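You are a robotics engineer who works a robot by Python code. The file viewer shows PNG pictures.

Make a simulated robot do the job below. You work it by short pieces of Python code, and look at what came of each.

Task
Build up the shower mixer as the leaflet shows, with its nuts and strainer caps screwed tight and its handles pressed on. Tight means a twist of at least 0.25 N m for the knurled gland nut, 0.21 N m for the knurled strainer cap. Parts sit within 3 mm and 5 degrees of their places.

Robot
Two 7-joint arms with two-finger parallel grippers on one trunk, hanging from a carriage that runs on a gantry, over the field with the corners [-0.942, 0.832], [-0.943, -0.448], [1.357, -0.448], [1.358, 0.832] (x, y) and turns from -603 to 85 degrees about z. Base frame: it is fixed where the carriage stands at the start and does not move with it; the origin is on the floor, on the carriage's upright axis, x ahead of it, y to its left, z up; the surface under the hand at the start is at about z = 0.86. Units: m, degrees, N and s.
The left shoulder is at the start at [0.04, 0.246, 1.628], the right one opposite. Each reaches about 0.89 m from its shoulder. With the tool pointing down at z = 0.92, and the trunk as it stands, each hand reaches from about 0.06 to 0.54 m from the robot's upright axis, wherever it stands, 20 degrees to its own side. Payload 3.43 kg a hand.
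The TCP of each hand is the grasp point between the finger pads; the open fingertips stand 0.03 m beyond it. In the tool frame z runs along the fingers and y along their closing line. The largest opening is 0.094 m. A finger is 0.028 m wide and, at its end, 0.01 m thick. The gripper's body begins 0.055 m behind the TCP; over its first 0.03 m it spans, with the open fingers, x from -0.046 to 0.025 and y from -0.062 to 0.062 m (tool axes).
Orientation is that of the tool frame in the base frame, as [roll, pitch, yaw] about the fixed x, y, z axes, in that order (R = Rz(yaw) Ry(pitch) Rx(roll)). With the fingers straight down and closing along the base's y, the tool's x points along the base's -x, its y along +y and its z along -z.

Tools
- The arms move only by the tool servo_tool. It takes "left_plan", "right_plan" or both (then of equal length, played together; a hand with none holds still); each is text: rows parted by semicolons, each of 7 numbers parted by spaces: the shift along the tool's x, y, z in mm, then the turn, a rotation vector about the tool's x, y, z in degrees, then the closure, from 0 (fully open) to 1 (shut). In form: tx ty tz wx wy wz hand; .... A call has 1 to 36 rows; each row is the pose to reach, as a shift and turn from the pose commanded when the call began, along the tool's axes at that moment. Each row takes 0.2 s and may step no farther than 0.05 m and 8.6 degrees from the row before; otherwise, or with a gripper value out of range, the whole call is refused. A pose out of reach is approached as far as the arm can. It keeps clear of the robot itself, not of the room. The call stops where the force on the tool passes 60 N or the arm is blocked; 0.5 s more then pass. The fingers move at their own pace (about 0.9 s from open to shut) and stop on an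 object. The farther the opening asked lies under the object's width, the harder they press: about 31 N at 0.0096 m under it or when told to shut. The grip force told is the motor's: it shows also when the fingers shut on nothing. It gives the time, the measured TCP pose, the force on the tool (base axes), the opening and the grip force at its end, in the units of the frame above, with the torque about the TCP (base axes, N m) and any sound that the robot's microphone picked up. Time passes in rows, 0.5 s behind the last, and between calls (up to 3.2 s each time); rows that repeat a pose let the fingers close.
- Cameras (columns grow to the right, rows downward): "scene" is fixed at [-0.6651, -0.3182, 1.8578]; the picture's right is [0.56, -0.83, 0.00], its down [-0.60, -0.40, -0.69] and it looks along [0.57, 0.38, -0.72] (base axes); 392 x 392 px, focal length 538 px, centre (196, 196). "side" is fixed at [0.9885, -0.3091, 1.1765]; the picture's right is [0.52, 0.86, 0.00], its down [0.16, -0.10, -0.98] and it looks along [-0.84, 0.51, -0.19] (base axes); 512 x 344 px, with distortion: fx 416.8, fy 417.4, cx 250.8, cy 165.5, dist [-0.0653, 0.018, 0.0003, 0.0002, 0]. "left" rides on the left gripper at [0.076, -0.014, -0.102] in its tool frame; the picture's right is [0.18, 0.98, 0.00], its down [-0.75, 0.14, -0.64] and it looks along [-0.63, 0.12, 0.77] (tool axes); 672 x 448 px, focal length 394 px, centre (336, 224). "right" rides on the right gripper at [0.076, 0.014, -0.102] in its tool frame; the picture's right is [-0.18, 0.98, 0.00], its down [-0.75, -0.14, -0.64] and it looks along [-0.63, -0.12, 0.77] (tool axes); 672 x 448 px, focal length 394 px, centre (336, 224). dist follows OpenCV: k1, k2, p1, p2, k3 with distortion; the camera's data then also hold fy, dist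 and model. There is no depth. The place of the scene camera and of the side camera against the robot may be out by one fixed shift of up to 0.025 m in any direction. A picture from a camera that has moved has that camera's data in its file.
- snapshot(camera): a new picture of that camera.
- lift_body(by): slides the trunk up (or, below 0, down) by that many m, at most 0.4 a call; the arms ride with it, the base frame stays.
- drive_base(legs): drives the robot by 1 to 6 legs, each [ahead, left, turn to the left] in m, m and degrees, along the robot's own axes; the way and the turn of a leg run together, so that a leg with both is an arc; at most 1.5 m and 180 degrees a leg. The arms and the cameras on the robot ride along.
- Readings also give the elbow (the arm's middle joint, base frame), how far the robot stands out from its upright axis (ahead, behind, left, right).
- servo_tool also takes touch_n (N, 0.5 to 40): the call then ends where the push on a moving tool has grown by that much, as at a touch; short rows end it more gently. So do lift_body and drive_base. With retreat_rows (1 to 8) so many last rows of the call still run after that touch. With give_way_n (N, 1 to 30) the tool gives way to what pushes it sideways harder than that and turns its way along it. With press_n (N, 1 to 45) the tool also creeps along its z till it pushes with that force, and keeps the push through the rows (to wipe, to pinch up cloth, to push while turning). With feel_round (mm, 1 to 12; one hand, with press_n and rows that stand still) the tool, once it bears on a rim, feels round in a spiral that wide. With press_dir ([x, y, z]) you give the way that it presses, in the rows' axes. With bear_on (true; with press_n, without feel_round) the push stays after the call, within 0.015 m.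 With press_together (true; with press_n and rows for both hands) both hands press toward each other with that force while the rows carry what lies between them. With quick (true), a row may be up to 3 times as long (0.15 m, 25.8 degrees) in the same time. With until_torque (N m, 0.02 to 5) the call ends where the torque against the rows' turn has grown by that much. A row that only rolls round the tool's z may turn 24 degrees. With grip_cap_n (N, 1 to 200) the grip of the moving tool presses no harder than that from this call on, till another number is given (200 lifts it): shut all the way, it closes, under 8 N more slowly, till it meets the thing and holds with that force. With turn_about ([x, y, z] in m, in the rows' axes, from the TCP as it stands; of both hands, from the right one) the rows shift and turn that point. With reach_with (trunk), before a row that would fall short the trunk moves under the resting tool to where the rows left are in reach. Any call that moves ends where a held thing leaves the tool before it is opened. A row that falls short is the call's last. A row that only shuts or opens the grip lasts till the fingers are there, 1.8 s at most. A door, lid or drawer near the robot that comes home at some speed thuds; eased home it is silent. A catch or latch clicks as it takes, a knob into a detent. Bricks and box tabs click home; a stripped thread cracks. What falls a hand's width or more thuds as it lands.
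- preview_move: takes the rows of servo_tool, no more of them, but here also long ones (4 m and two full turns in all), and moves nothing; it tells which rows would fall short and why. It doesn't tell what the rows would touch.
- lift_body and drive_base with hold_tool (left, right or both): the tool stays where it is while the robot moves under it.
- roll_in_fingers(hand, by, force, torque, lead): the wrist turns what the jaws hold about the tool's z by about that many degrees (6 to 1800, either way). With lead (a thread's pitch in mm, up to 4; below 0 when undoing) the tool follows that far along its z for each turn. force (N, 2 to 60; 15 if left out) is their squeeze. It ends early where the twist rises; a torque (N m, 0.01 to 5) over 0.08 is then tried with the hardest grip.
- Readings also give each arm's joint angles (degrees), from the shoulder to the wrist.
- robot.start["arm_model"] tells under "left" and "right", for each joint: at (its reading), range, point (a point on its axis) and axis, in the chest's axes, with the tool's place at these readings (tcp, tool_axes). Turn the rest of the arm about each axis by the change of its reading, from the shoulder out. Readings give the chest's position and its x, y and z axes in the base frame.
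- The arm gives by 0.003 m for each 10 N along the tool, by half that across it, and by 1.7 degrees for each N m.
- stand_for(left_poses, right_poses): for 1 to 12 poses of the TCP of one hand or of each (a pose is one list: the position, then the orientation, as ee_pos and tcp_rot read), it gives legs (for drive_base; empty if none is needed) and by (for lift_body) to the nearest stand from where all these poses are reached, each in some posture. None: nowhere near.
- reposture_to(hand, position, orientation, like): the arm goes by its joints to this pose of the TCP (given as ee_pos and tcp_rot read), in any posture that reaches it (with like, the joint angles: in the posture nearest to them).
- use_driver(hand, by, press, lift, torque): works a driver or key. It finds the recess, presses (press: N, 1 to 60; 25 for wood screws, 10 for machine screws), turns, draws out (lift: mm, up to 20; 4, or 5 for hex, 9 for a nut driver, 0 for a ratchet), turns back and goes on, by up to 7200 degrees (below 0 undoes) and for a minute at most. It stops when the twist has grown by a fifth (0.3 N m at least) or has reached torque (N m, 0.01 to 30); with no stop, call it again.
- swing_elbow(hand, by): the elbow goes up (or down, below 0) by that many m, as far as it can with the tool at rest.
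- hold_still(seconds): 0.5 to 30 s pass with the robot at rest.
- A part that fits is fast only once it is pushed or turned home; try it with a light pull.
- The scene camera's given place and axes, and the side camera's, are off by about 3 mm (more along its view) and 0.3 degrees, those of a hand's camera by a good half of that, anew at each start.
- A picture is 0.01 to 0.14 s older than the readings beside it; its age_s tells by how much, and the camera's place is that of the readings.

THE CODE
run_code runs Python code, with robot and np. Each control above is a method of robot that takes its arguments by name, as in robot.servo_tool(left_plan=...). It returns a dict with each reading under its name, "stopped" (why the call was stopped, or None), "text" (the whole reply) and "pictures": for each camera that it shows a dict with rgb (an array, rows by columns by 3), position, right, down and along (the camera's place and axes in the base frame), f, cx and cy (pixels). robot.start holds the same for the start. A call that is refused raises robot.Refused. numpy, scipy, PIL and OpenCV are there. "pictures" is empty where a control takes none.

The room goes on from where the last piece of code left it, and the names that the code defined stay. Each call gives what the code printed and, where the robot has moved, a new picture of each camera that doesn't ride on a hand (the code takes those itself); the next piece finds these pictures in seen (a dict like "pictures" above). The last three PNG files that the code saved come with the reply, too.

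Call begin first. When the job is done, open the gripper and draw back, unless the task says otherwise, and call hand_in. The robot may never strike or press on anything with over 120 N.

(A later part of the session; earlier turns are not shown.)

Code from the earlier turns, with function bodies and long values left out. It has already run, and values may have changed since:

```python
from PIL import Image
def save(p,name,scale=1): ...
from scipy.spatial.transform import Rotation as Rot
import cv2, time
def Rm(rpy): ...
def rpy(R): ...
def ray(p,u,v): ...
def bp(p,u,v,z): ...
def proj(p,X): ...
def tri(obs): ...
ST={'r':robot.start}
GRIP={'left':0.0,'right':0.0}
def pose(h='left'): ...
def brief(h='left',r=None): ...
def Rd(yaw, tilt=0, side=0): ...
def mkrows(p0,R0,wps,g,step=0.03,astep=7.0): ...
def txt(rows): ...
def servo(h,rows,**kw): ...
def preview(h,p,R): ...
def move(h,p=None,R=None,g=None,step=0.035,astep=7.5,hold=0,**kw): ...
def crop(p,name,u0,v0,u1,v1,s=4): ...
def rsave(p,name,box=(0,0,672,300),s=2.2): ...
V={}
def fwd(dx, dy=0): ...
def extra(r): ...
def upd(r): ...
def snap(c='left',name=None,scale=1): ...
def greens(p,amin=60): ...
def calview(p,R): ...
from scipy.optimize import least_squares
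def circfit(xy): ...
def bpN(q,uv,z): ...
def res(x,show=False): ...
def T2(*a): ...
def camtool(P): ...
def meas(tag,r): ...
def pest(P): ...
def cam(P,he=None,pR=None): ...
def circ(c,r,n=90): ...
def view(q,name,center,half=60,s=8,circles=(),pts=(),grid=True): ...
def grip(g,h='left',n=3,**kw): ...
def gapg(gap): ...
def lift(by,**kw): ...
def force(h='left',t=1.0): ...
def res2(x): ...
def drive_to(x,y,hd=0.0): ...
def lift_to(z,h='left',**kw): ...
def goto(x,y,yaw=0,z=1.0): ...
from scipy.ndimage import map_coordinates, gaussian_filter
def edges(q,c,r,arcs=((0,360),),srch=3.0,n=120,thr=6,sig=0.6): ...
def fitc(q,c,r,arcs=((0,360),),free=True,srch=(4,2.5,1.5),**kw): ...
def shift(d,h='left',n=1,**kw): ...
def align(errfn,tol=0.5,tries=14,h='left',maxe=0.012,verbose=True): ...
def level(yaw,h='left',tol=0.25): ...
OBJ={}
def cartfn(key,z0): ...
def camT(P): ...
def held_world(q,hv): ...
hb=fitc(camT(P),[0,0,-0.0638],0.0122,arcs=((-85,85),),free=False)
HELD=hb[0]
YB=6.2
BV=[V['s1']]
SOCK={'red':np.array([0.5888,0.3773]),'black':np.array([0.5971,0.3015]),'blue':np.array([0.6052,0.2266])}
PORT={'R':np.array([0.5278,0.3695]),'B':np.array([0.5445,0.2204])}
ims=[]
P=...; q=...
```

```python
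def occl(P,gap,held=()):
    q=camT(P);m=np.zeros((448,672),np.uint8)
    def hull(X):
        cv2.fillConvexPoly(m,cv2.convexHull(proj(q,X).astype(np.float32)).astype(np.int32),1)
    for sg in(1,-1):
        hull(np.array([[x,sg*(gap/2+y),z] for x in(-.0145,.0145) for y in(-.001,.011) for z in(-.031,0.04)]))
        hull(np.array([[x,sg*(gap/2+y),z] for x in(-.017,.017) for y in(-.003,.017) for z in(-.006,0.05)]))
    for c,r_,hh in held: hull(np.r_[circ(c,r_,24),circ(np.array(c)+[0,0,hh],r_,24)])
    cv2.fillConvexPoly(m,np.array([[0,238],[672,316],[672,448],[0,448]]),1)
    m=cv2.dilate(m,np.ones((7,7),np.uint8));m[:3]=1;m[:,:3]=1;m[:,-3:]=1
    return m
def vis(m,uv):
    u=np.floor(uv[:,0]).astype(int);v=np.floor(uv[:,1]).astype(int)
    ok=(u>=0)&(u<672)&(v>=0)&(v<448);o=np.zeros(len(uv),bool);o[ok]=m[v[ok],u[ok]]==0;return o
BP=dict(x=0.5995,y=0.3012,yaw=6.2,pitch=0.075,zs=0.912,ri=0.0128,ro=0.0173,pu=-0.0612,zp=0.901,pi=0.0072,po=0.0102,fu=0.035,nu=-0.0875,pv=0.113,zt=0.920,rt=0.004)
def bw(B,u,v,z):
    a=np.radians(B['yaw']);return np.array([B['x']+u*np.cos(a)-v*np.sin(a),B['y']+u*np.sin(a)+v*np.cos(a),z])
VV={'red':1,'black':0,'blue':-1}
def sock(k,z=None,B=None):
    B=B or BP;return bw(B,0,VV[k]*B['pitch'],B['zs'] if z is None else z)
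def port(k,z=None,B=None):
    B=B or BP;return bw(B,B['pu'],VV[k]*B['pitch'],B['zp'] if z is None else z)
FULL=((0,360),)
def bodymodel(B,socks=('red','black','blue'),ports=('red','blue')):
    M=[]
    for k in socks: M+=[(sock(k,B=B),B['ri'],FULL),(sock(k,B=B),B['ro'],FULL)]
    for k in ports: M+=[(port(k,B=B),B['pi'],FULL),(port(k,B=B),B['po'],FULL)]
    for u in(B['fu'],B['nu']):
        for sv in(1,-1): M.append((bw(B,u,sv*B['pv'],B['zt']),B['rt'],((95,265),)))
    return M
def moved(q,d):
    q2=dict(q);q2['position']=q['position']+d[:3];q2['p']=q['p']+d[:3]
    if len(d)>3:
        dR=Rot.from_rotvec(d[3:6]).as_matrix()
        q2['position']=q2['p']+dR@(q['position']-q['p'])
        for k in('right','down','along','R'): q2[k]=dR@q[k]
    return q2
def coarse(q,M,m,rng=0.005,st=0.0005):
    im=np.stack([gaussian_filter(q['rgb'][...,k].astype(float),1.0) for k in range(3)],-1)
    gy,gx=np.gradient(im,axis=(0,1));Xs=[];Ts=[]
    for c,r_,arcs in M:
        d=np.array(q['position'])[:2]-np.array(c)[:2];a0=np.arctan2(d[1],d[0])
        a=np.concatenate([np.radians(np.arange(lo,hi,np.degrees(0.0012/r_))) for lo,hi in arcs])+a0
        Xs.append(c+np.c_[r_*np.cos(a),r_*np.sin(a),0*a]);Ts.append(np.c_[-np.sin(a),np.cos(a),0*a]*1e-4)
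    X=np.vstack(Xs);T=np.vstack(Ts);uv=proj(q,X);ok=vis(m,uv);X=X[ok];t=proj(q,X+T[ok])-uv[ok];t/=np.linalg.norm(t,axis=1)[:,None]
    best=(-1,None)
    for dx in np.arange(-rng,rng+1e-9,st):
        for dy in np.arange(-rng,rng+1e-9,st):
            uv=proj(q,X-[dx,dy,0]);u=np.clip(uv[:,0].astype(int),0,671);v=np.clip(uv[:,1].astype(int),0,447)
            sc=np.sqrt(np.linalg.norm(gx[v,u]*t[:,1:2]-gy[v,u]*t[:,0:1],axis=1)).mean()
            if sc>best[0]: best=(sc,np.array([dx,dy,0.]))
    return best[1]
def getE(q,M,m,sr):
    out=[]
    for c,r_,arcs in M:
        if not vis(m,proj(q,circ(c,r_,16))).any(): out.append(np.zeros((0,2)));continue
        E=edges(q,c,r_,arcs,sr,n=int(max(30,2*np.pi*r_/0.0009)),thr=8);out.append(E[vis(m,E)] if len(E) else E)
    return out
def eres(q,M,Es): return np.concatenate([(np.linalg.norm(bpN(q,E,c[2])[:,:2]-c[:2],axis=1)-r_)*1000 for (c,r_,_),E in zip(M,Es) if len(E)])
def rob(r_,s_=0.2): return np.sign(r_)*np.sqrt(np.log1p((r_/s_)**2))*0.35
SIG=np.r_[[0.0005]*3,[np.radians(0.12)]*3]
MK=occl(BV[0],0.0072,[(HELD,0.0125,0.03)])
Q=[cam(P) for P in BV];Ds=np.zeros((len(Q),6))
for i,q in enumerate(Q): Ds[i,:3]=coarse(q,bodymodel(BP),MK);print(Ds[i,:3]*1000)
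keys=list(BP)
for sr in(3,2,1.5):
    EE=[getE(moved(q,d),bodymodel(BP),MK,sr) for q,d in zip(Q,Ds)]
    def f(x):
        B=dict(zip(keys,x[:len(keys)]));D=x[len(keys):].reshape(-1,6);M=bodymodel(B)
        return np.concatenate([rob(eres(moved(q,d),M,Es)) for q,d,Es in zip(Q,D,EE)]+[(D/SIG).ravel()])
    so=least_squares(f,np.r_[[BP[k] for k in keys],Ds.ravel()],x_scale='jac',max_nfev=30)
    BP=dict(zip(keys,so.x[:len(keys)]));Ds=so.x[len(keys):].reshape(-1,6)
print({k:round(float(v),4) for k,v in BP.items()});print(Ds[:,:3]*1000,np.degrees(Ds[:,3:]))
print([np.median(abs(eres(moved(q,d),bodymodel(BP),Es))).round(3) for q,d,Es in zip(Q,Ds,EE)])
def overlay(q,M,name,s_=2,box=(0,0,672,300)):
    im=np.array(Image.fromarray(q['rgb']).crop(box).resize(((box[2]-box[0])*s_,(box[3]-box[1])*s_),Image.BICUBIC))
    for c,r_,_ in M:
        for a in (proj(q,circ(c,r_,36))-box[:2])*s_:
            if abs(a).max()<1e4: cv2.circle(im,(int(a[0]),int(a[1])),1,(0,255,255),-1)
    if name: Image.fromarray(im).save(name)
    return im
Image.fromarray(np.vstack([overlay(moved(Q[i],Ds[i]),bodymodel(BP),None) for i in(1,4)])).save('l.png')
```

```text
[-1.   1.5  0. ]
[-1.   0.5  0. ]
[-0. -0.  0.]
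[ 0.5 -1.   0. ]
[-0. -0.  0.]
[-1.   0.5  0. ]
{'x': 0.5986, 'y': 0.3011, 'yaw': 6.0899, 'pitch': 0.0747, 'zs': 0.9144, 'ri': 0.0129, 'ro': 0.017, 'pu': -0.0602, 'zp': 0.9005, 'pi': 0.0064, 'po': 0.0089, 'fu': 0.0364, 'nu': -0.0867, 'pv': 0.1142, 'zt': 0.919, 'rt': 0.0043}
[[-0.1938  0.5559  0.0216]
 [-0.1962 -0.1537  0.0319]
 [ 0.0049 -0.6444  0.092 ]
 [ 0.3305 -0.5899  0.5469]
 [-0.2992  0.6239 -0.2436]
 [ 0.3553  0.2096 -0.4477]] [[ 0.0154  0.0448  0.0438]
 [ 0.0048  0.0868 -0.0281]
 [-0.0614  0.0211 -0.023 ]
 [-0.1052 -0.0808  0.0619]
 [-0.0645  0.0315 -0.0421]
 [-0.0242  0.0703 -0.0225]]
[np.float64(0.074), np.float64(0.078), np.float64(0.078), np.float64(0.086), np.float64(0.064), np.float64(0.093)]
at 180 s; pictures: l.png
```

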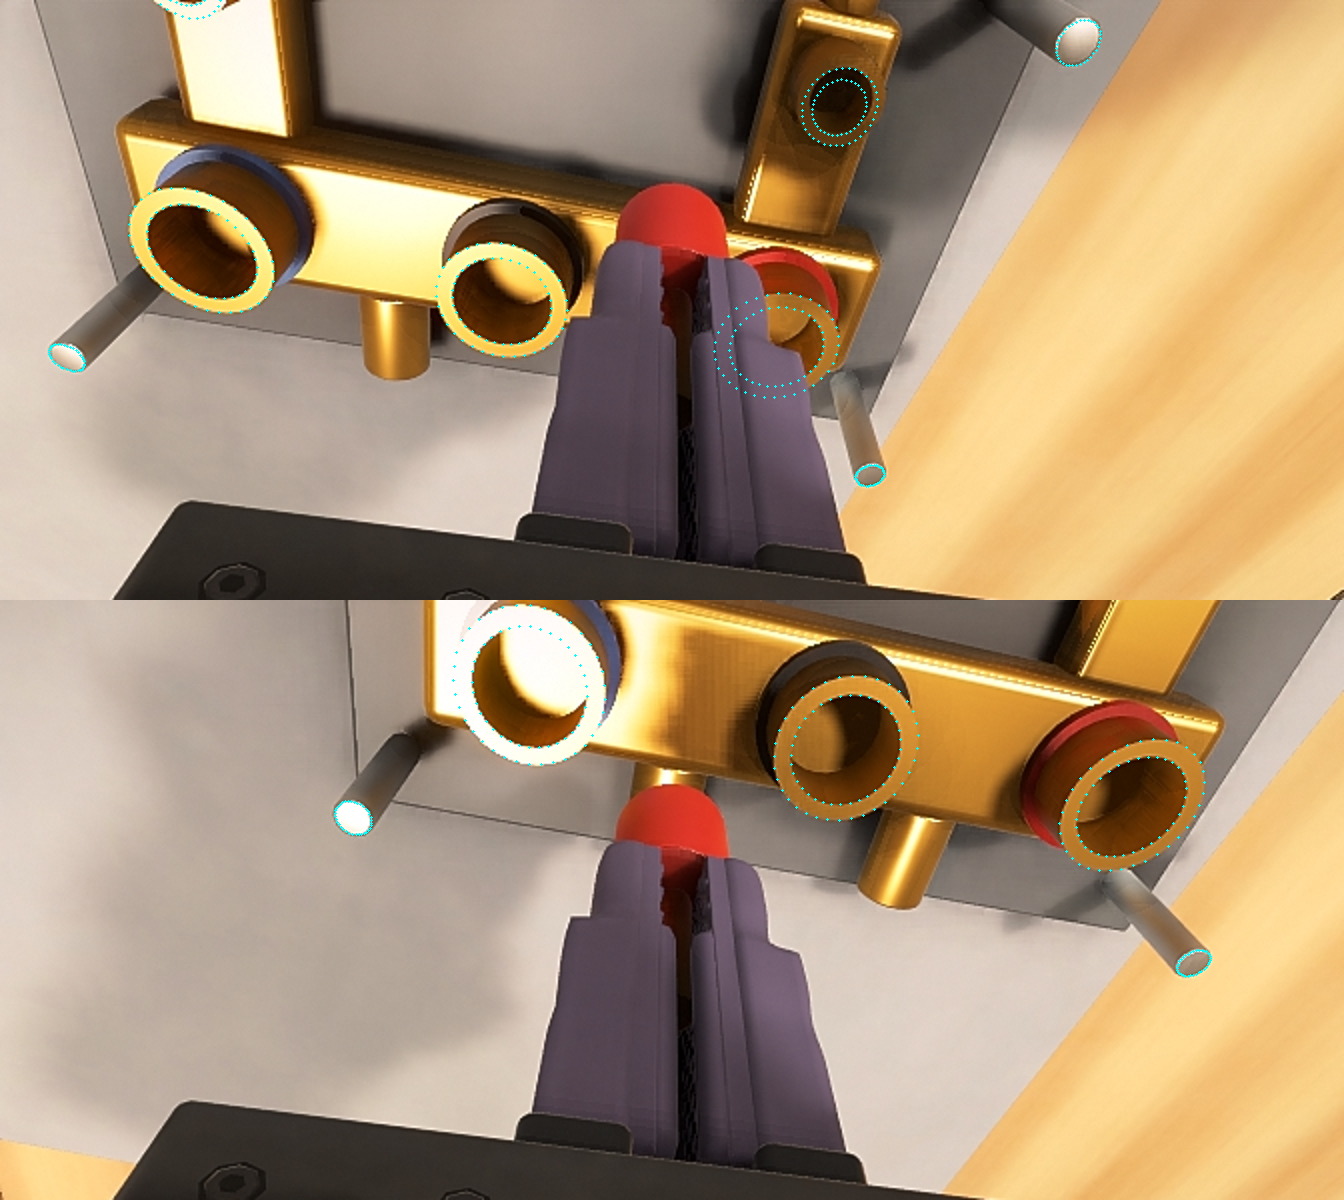

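```python
def f(x):
    B=dict(zip(keys,x[:len(keys)]));D=x[len(keys):].reshape(-1,6);M=bodymodel(B)
    return np.concatenate([rob(eres(moved(q,d),M,Es)) for q,d,Es in zip(Q,D,EE)]+[(D/SIG).ravel(),[(B['pitch']-0.075)/0.00002]])
so=least_squares(f,so.x,x_scale='jac',max_nfev=30);BP=dict(zip(keys,so.x[:len(keys)]));print({k:round(float(v),4) for k,v in BP.items()})
YB=BP['yaw']
def locate(q,M,m,rng=0.004):
    d=np.r_[coarse(q,M,m,rng),0,0,0]
    for sr in(2.5,1.5):
        Es=getE(moved(q,d),M,m,sr)
        so=least_squares(lambda d:np.r_[rob(eres(moved(q,d),M,Es)),d/(SIG*[2,2,1.5,1,1,1])],d,x_scale=1e-3,max_nfev=20);d=so.x
    q2=moved(q,d);q2['d']=d;e=eres(q2,M,Es);q2['fit']=(round(float(np.median(abs(e))),3),len(e));return q2
LAST={}
def bodyerr(target,Mfn,heldshape):
    def f(q):
        m=occl(q,ST['r']['left_finger_gap'],heldshape);q2=locate(q,Mfn(),m);LAST['q']=q2
        return np.array(target)[:2]-held_world(q2,HELD)[:2]
    return f
t=sock('red')
move('left',[t[0],t[1],0.995],Rd(YB),hold=1);level(YB)
lift_to(BP['zs']+0.0638+0.005);brief()
q,e=align(bodyerr(t,lambda:bodymodel(BP),[(HELD,0.0125,0.03)]),0.35)
q2=LAST['q'];print(q2['d'][:3]*1000,q2['fit'],held_world(q2,HELD),t);brief()
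overlay(q2,bodymodel(BP),'l.png');view(q2,'l2.png',t,half=60,s=8,circles=[(t,BP['ri']),(held_world(q2,HELD),0.0122,(255,255,0))]);
```

```text
{'x': 0.599, 'y': 0.3011, 'yaw': 6.0908, 'pitch': 0.075, 'zs': 0.9137, 'ri': 0.0129, 'ro': 0.017, 'pu': -0.0604, 'zp': 0.8998, 'pi': 0.0064, 'po': 0.009, 'fu': 0.0366, 'nu': -0.087, 'pv': 0.1146, 'zt': 0.9184, 'rt': 0.0043}
t 182.2 left [0.5901, 0.3762, 0.9832] [179.9, -0.1, -173.9] F [-0.7, -0.1, 0.6] M [0.0, -0.02, 0.01] gap 0.0072 gf 24.8 stop None {}
align [[1.5, 0.0], [0.2, 0.3], [0.4, 0.3], [0.4, 0.2], [0.4, 0.3], [0.4, 0.3], [-0.6, -0.4], [-0.6, -0.2], [-0.4, -0.1]]
[-0.3982  0.4417  0.7785] (0.056, 309) [0.5914 0.3758 0.9194] [0.591  0.3757 0.9137]
t 186.2 left [0.5924, 0.375, 0.9824] [179.9, -0.1, -173.9] F [0.5, -0.2, -0.5] M [0.01, 0.01, -0.03] gap 0.0072 gf 24.9 stop None {}
at 186 s; pictures: scene, side, l.png, l2.png
```

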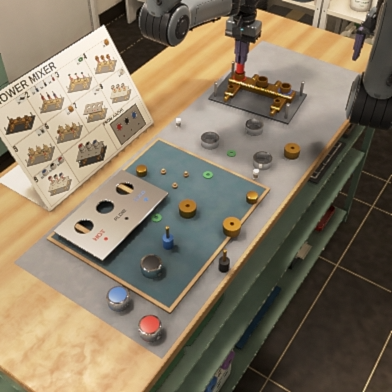

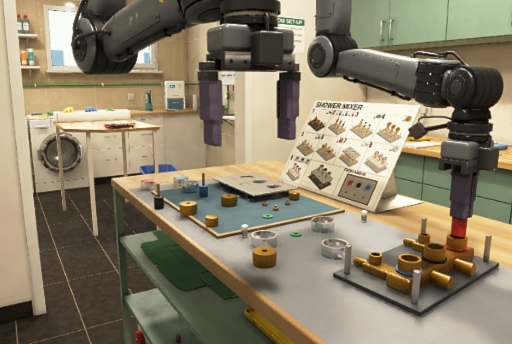

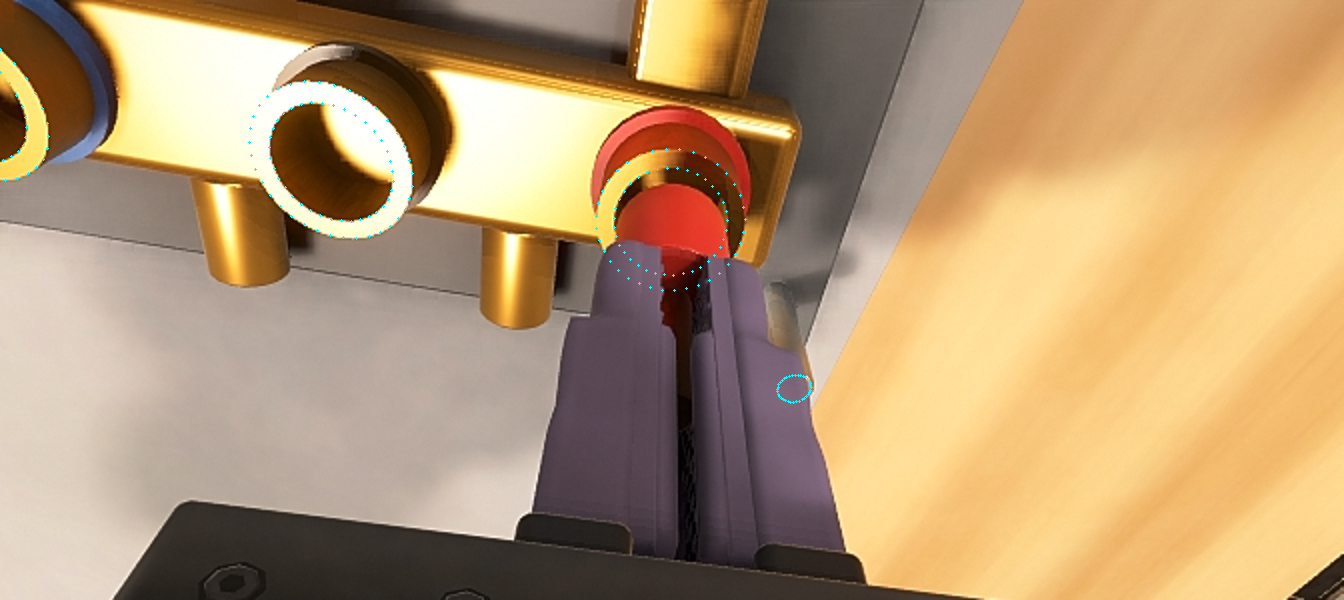

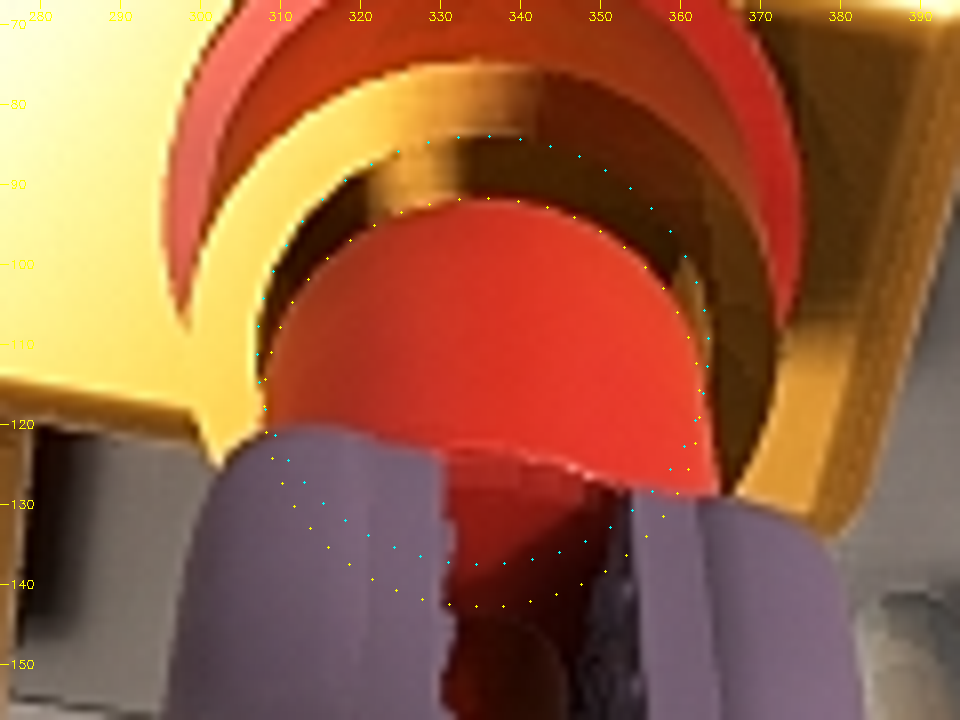

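```python
r=lift(-0.036,touch_n=4);brief()
P=snap('left');q=cam(P);print('bottom z',held_world(q,HELD),'depth',BP['zs']-held_world(q,HELD)[2]);print(force())
overlay(q,[],'l.png')
```

```text
>> stopped: the force on the tool changed by as much as was asked; the commanded pose is now the measured one
t 188.6 left [0.5902, 0.3749, 0.9573] [179.9, -0.2, -173.8] F [0.6, -0.5, 0.6] M [0.01, 0.02, 0.0] gap 0.0072 gf 24.5 stop the force on the tool changed by as much as was asked; the commanded pose is now the measured one {}
bottom z [0.5902 0.3759 0.8931] depth 0.020538394943358185
(array([-0.6, -0.2,  0.6]), array([ 0.04,  0.01, -0.01]))
at 190 s; pictures: scene, side, l.png
```

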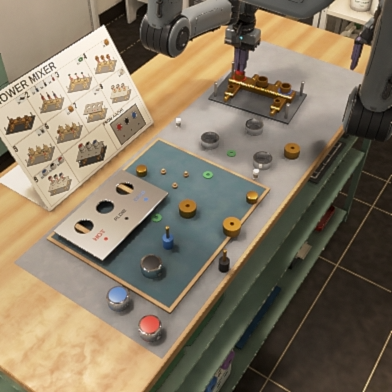

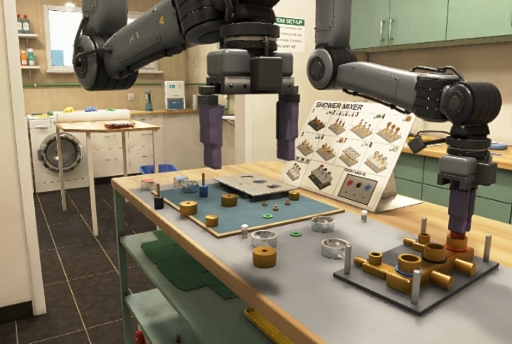

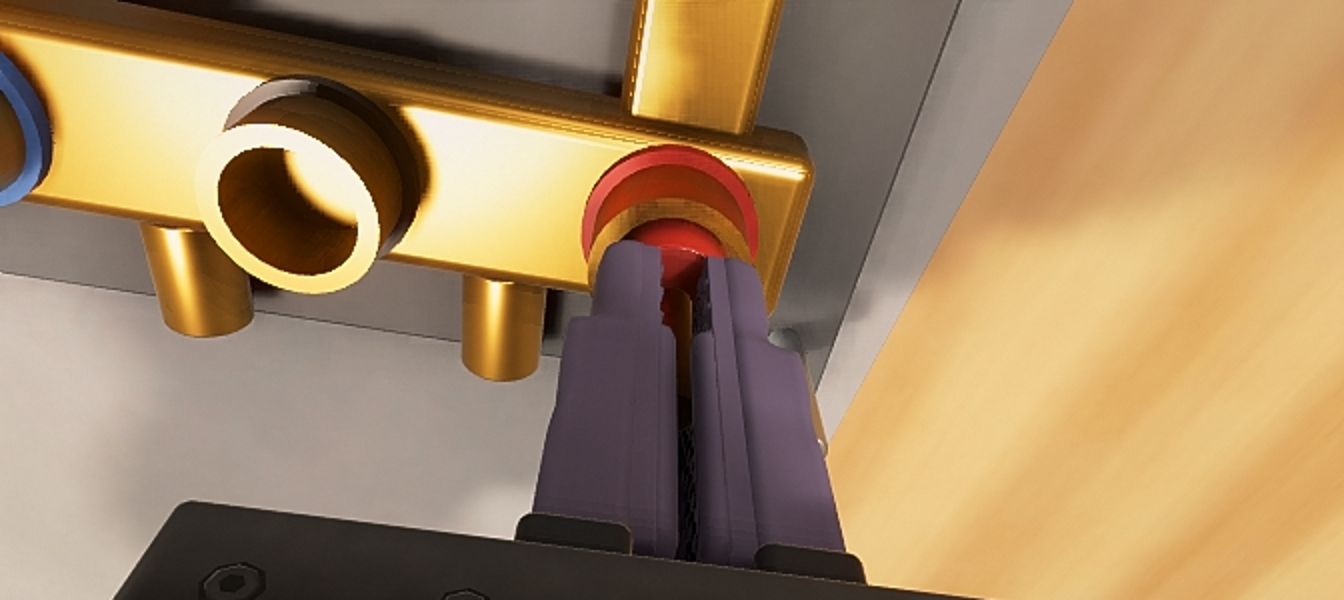

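```python
r=lift(-0.006,touch_n=10);brief()
P=snap('left');q=cam(P);print('bottom z',held_world(q,HELD),'depth',BP['zs']-held_world(q,HELD)[2]);print(force())
r=grip(gapg(0.035));brief()
r=lift(0.045)
P=snap('left');q=locate(cam(P),bodymodel(BP,socks=('black','blue')),occl(P,0.035))
ct=fitc(q,sock('red',0.923),0.0122,arcs=((-150,150),));print(ct,sock('red'))
overlay(q,[],'l.png');view(q,'l2.png',sock('red',0.92),half=60,s=8,circles=[ct[:2]]);
```

```text
>> stopped: the force on the tool changed by as much as was asked; the commanded pose is now the measured one
t 190.6 left [0.5904, 0.3745, 0.9573] [-179.9, -0.3, -174.1] F [0.8, 0.3, 0.8] M [-0.03, 0.01, 0.03] gap 0.0072 gf 25.0 stop the force on the tool changed by as much as was asked; the commanded pose is now the measured one {}
bottom z [0.5903 0.3755 0.8931] depth 0.02056128352337694
(array([ 0.3,  0.4, -1.1]), array([-0.02, -0.03,  0.  ]))
t 193.0 left [0.5903, 0.3745, 0.9573] [179.9, -0.1, -174.0] F [0.6, -0.1, -0.4] M [-0.01, -0.01, 0.0] gap 0.0349 gf 0.1 stop None {}
(array([0.5917, 0.3759, 0.923 ]), np.float64(0.012428558914684463), 0.06415441151553201, 95) [0.591  0.3757 0.9137]
at 194 s; pictures: scene, side, l.png, l2.png
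```

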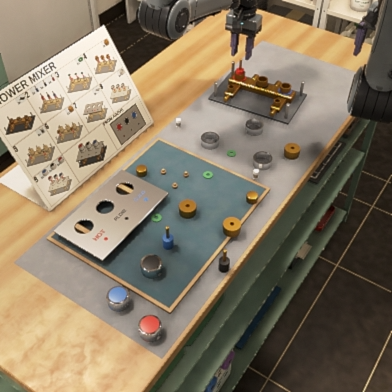

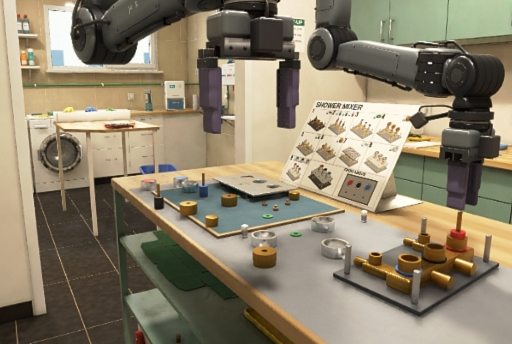

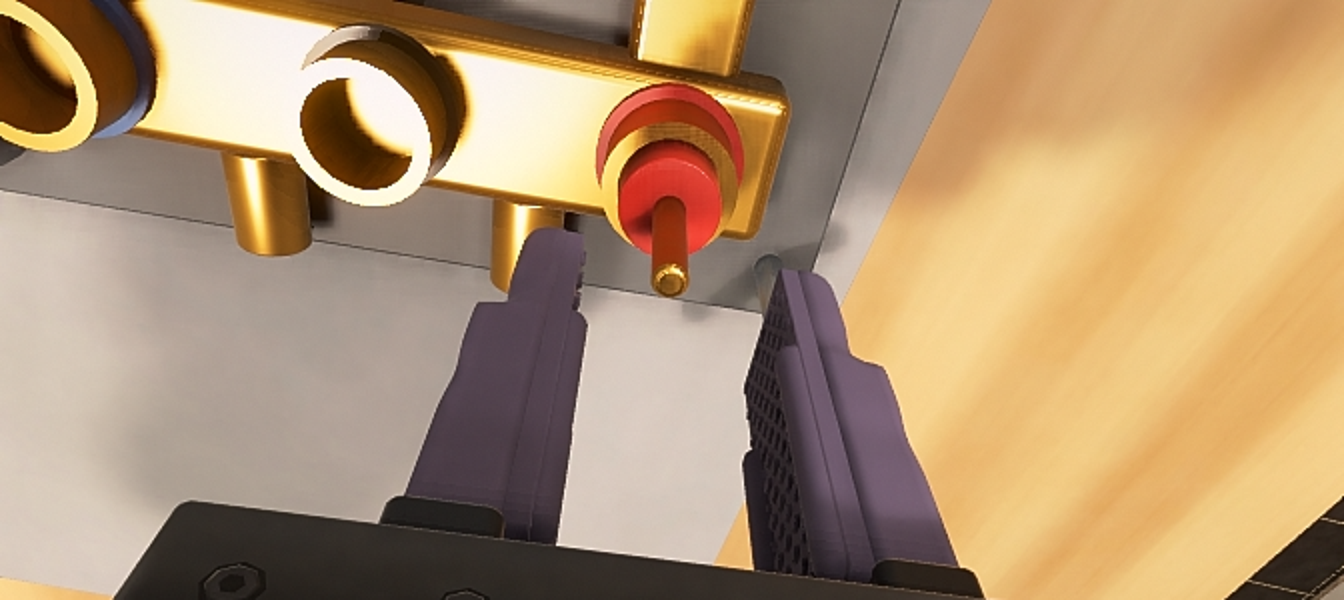

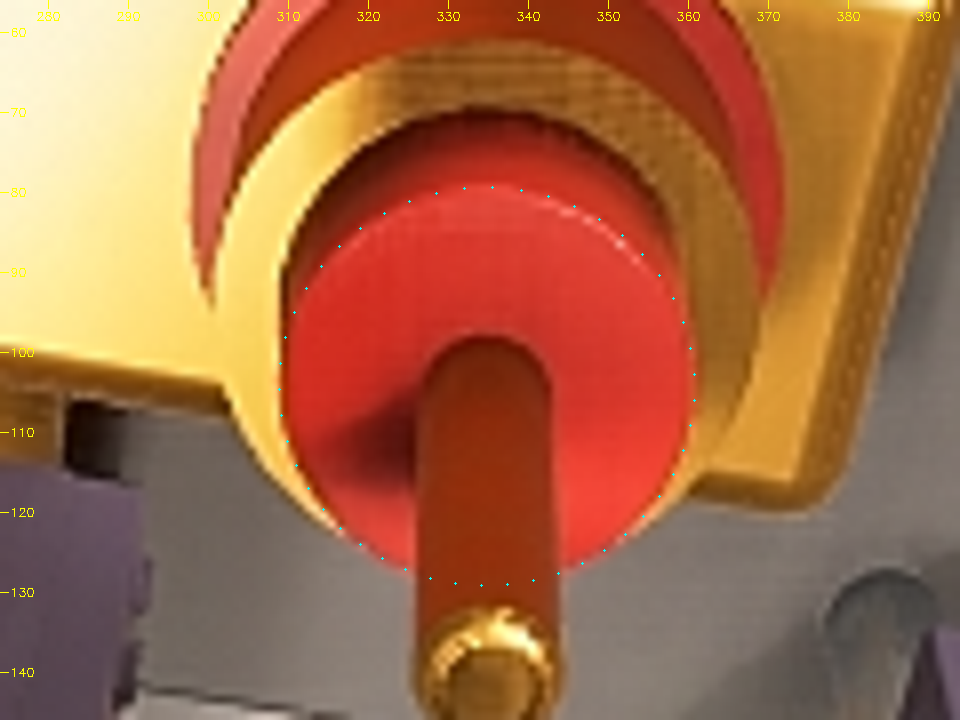

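```python
def pick_cart(key,xy,z0,name='l.png'):
    global HELD
    OBJ[key]=np.array(xy)
    if pose()[0][2]<1.045: lift_to(1.05)
    goto(xy[0],xy[1],0,1.05);level(0)
    if abs(GRIP['left']-gapg(0.035))>0.02: grip(gapg(0.035))
    lift_to(z0+0.11)
    P=snap('left');q=cam(P)
    M=[(np.r_[xy,z0+0.03],0.0122,((-150,150),)),(np.r_[xy,z0],0.0122,((-80,80),))]
    d=coarse(q,M,occl(P,0.035),0.006);OBJ[key]=np.array(xy)-d[:2];print('found',OBJ[key])
    def f(q):
        P=q;M=[(np.r_[OBJ[key],z0+0.03],0.0123,((-150,150),)),(np.r_[OBJ[key],z0],0.0123,((-80,80),))]
        q2=locate(q,M,occl(P,0.035));LAST['q']=q2;LAST['M']=M
        return OBJ[key]-q2['p'][:2]
    q,e=align(f,0.6);print(LAST['q']['fit'])
    im1=view(LAST['q'],None,np.r_[OBJ[key],z0+0.025],half=50,s=6,circles=[m[:2] for m in LAST['M']])
    r=lift(z0+0.0635-q['p'][2],touch_n=4)
    if r['stopped']: raise RuntimeError('touch')
    z1=pest(snap('left'))[0][2]
    grip(1.0,n=2,grip_cap_n=20);brief();hz=z0-0.5*(z1+pest(snap('left'))[0][2])
    lift(0.03)
    P=snap('left');hb=fitc(camT(P),[0,0,hz],0.0123,arcs=((-85,85),),free=False);print('held',hb);HELD=hb[0]
    im2=view(camT(P),None,HELD+[0,0,0.01],half=50,s=6,circles=[hb[:2]])
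    Image.fromarray(np.hstack([im1,im2])).save(name)
pick_cart('blackc',(-0.0278,0.0457),0.860)
```

```text
found [-0.0278  0.0472]
align [[-1.5, -0.9], [0.5, 0.0]]
(0.179, 109)
t 207.6 left [-0.0279, 0.0469, 0.9233] [179.9, -0.1, -180.0] F [-0.9, 0.3, -0.1] M [0.02, 0.01, 0.02] gap 0.0069 gf 24.4 stop None {}
held (array([ 0.0002,  0.0002, -0.0629]), 0.0123, 0.053813276216672576, 57)
at 209 s; pictures: scene, side, l.png
```

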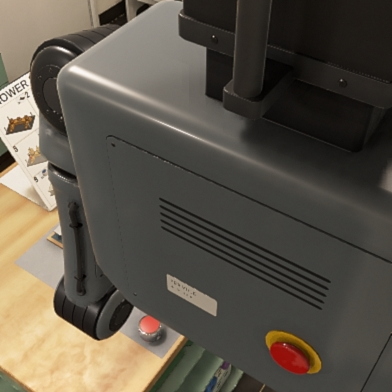

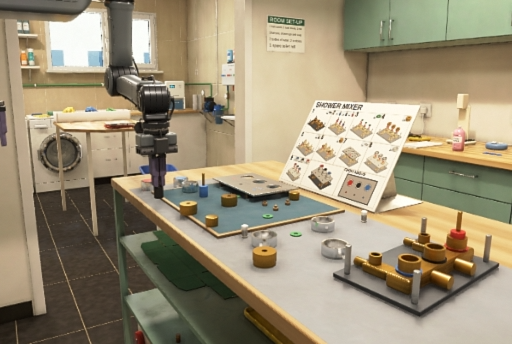

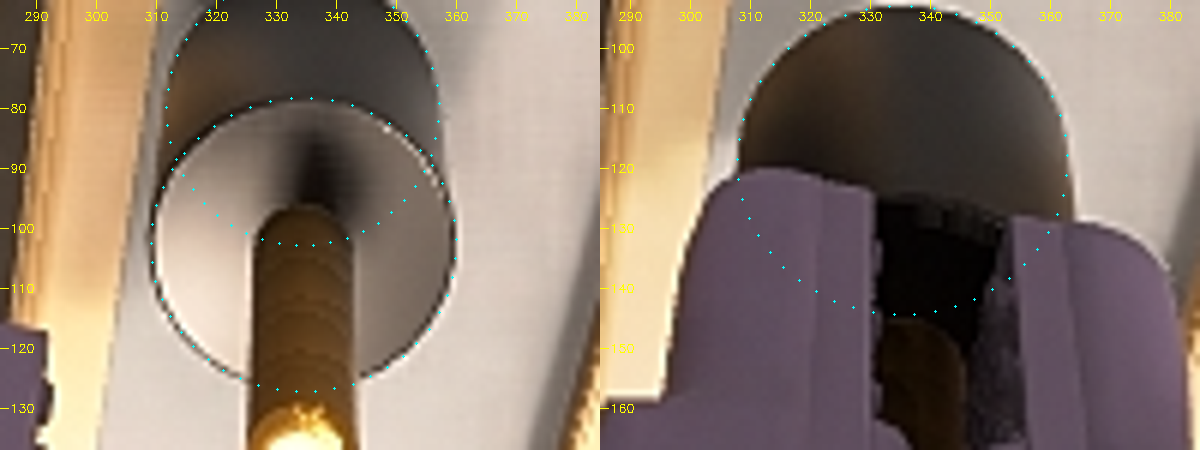

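```python
FILLED={'red':'cart'}
def curmodel():
    M=bodymodel(BP,socks=[k for k in VV if k not in FILLED],ports=[k for k in('red','blue') if 'p'+k not in FILLED])
    for k,v in FILLED.items():
        if v in('cart','washer'): M.append((sock(k),BP['ro'],((-95,95),)))
    return M
def place_cart(k):
    t=sock(k)
    lift_to(1.05);goto(t[0],t[1],YB,1.05);level(YB)
    lift_to(BP['zs']-HELD[2]+0.006)
    q,e=align(bodyerr(t,curmodel,[(HELD,0.0125,0.03)]),0.35)
    q2=LAST['q'];print(q2['d'][:3]*1000,q2['fit'],held_world(q2,HELD),t)
    im1=overlay(q2,curmodel(),None)
    r=lift(-0.036,touch_n=5);brief()
    q=cam(snap('left'));dep=BP['zs']-held_world(q,HELD)[2];print('depth',dep)
    if dep<0.018:
        Image.fromarray(np.vstack([im1,overlay(q,[],None)])).save('l.png');return
    r=lift(-0.005,touch_n=10);q=cam(snap('left'));print('depth',BP['zs']-held_world(q,HELD)[2])
    grip(gapg(0.035));lift(0.045);FILLED[k]='cart'
    Image.fromarray(np.vstack([im1,overlay(cam(snap('left')),[],None)])).save('l.png')
place_cart('black')
```

```text
align [[-0.3, -1.1], [-0.1, -1.0], [0.2, 0.4], [0.2, 0.3]]
[ 0.2572 -0.4087  0.6415] (0.075, 391) [0.5988 0.3009 0.921 ] [0.599  0.3011 0.9137]
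  >> stopped: the force on the tool changed by as much as was asked; the commanded pose is now the measured one
t 220.7 left [0.5995, 0.3015, 0.9568] [179.9, -0.2, -174.1] F [1.0, -0.7, 1.1] M [-0.02, 0.03, -0.05] gap 0.0069 gf 24.0 stop the force on the tool changed by as much as was asked; the commanded pose is now the measured one {}
depth 0.019496888521043698
  >> stopped: the force on the tool changed by as much as was asked; the commanded pose is now the measured one
depth 0.019506221290342296
at 224 s; pictures: scene, side, l.png
```

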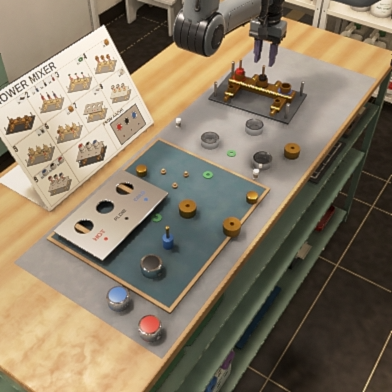

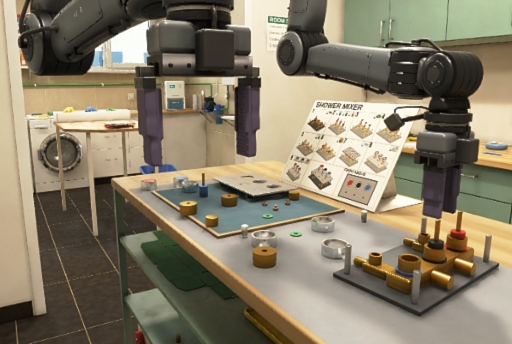

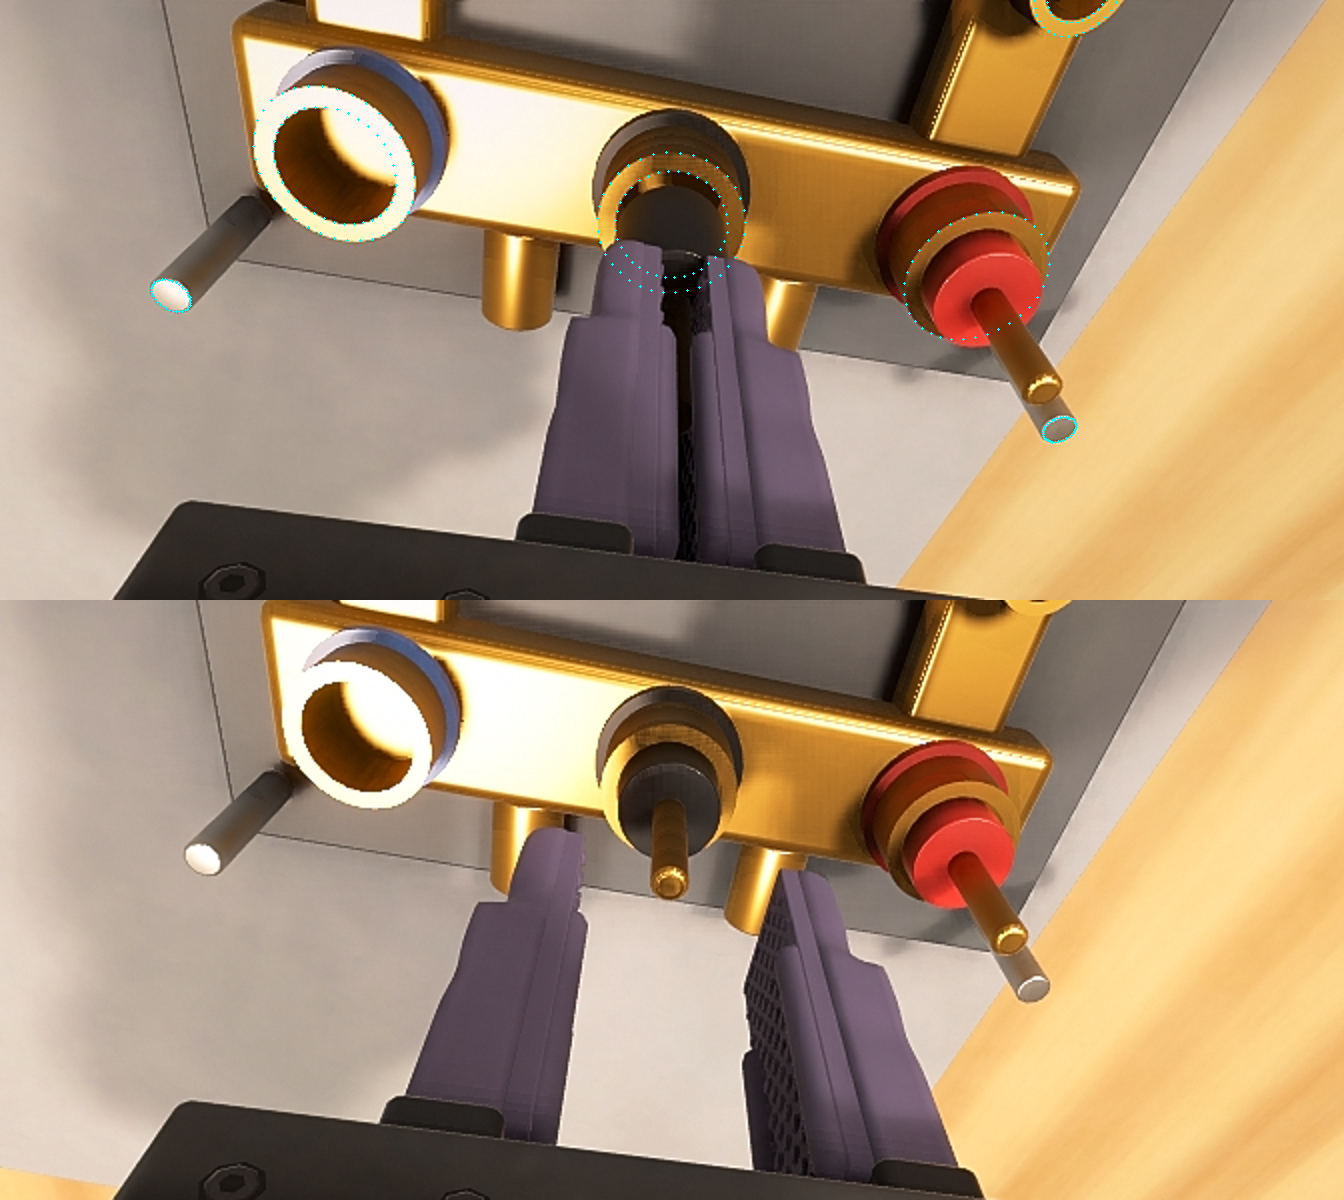

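```python
pick_cart('bluec',(-0.0499,0.1857),0.868,'l2.png')
if abs(HELD[0])<0.002 and abs(HELD[1])<0.002 and 0.006<ST['r']['left_finger_gap']<0.009: place_cart('blue')
```

```text
found [-0.0504  0.1847]
align [[1.2, -2.6], [0.1, -0.2]]
(0.113, 105)
t 237.3 left [-0.0506, 0.1852, 0.9305] [-180.0, -0.1, 179.9] F [-0.6, -0.3, 0.6] M [0.0, -0.01, 0.03] gap 0.0068 gf 23.8 stop None {}
held (array([-0.0002,  0.0002, -0.0633]), 0.0123, 0.05172810638032557, 57)
align [[0.0, -0.8], [0.9, -0.3], [-0.5, 0.0], [-0.4, 0.0]]
[ 0.3506 -0.7753  0.0733] (0.084, 228) [0.6073 0.2265 0.9191] [0.6069 0.2265 0.9137]
  >> stopped: the force on the tool changed by as much as was asked; the commanded pose is now the measured one
t 250.2 left [0.6069, 0.2256, 0.9583] [179.9, -0.1, -174.0] F [0.4, -0.3, 0.3] M [-0.04, -0.01, 0.02] gap 0.0067 gf 23.5 stop the force on the tool changed by as much as was asked; the commanded pose is now the measured one {}
depth 0.018591163521251564
  >> stopped: the force on the tool changed by as much as was asked; the commanded pose is now the measured one
depth 0.018621313264866046
at 254 s; pictures: scene, side, l2.png, l.png
```

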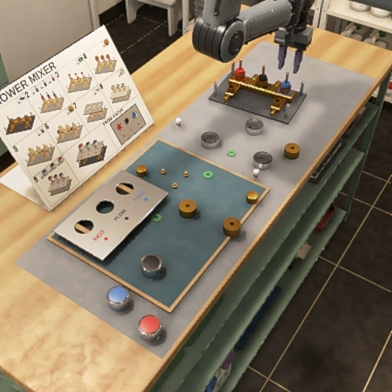

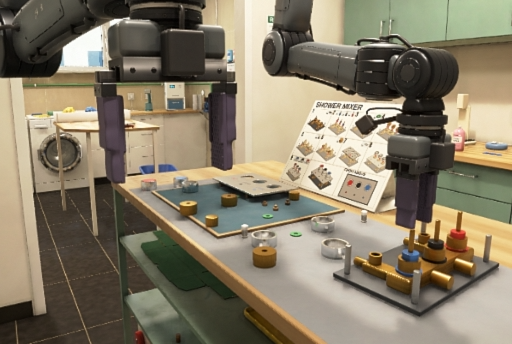

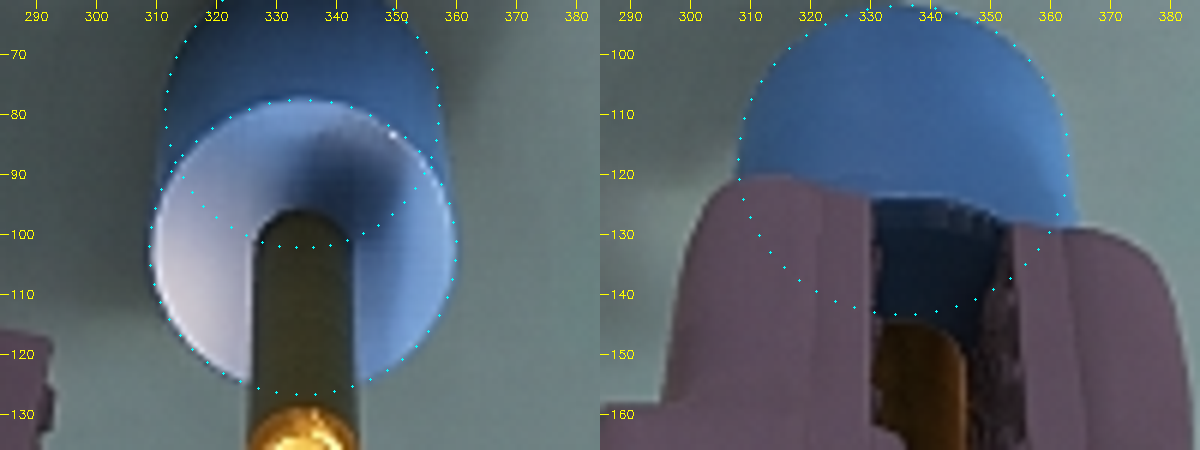

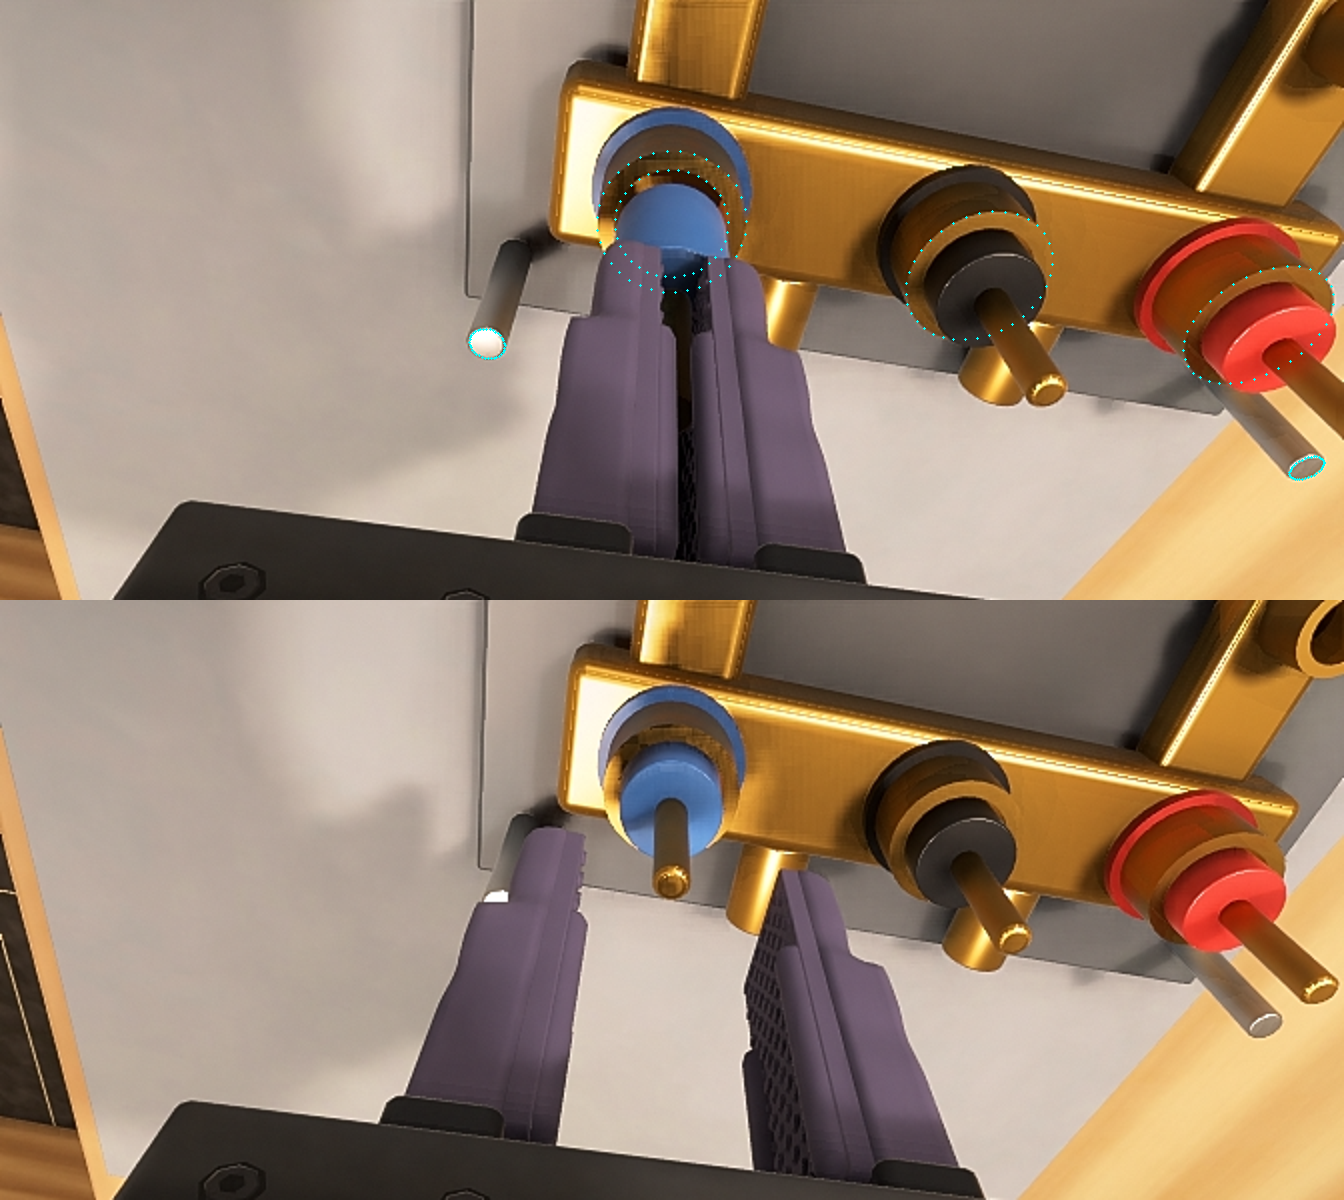

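```python
grip(0.0)
CV=[]
for p,yw in [((0.575,0.30,1.02),YB),((0.62,0.30,1.02),YB),((0.60,0.27,1.02),60),((0.60,0.33,1.02),-50)]:
    move('left',p,Rd(yw),hold=2);P=snap('left');q=locate(cam(P),curmodel(),occl(P,0.0937));CV.append(q);print(q['d'][:3]*1000,q['fit'])
def multifit(qs,c,r_,arcs,masks,srs=(4,2.5,1.5),fixr=False,fixxy=False):
    x=np.r_[c,r_]
    for sr in srs:
        Es=[getE(q,[(x[:3],x[3],arcs)],m,sr)[0] for q,m in zip(qs,masks)]
        def f(y):
            return np.concatenate([rob((np.linalg.norm(bpN(q,E,y[2])[:,:2]-y[:2],axis=1)-y[3])*1000) for q,E in zip(qs,Es) if len(E)]+[[(y[3]-r_)*(1e5 if fixr else 1)],(y[:2]-c[:2])*(1e5 if fixxy else 1)])
        x=least_squares(f,x,x_scale=1e-3).x
    return x,sum(len(E) for E in Es)
MO=occl(CV[0],0.0937);ms=[MO]*4;M=[]
for k in VV:
    a,n=multifit(CV,sock(k,0.924),0.0123,((-150,150),),ms);b,n2=multifit(CV,sock(k,0.957),0.004,((95,265),),ms)
    c,n3=multifit(CV,sock(k,0.895),0.020,((-80,80),),ms,fixxy=True)
    print(k,'top',(a[:2]-sock(k)[:2])*1000,a[2:],n,'stem',(b[:2]-sock(k)[:2])*1000,b[2:],n2,'ring',c[2:],n3)
    M+=[(a[:3],a[3],0),(b[:3],b[3],0),(c[:3],c[3],0)]
Image.fromarray(np.vstack([overlay(q,M,None) for q in CV[:2]])).save('l.png');Image.fromarray(np.vstack([overlay(q,M,None) for q in CV[2:]])).save('l2.png')
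```

```text
[ 0.0077 -0.0824 -0.1411] (0.078, 246)
[ 0.3286 -1.0332  0.6903] (0.068, 174)
[ 0.9637 -1.2825 -0.4391] (0.074, 122)
[ 0.3357  1.0931 -0.0169] (0.123, 163)
red top [0.6023 0.1534] [0.9232 0.0124] 220 stem [0.4256 0.1274] [0.9586 0.0038] 43 ring [0.8918 0.0197] 179
black top [0.6559 0.2109] [0.9234 0.0123] 271 stem [0.8617 0.673 ] [0.9583 0.0034] 53 ring [0.8917 0.0196] 203
blue top [0.5832 0.1569] [0.9237 0.0122] 140 stem [ 0.6003 -0.1384] [0.9594 0.0024] 38 ring [0.8921 0.0197] 95
at 263 s; pictures: scene, side, l.png, l2.png
```

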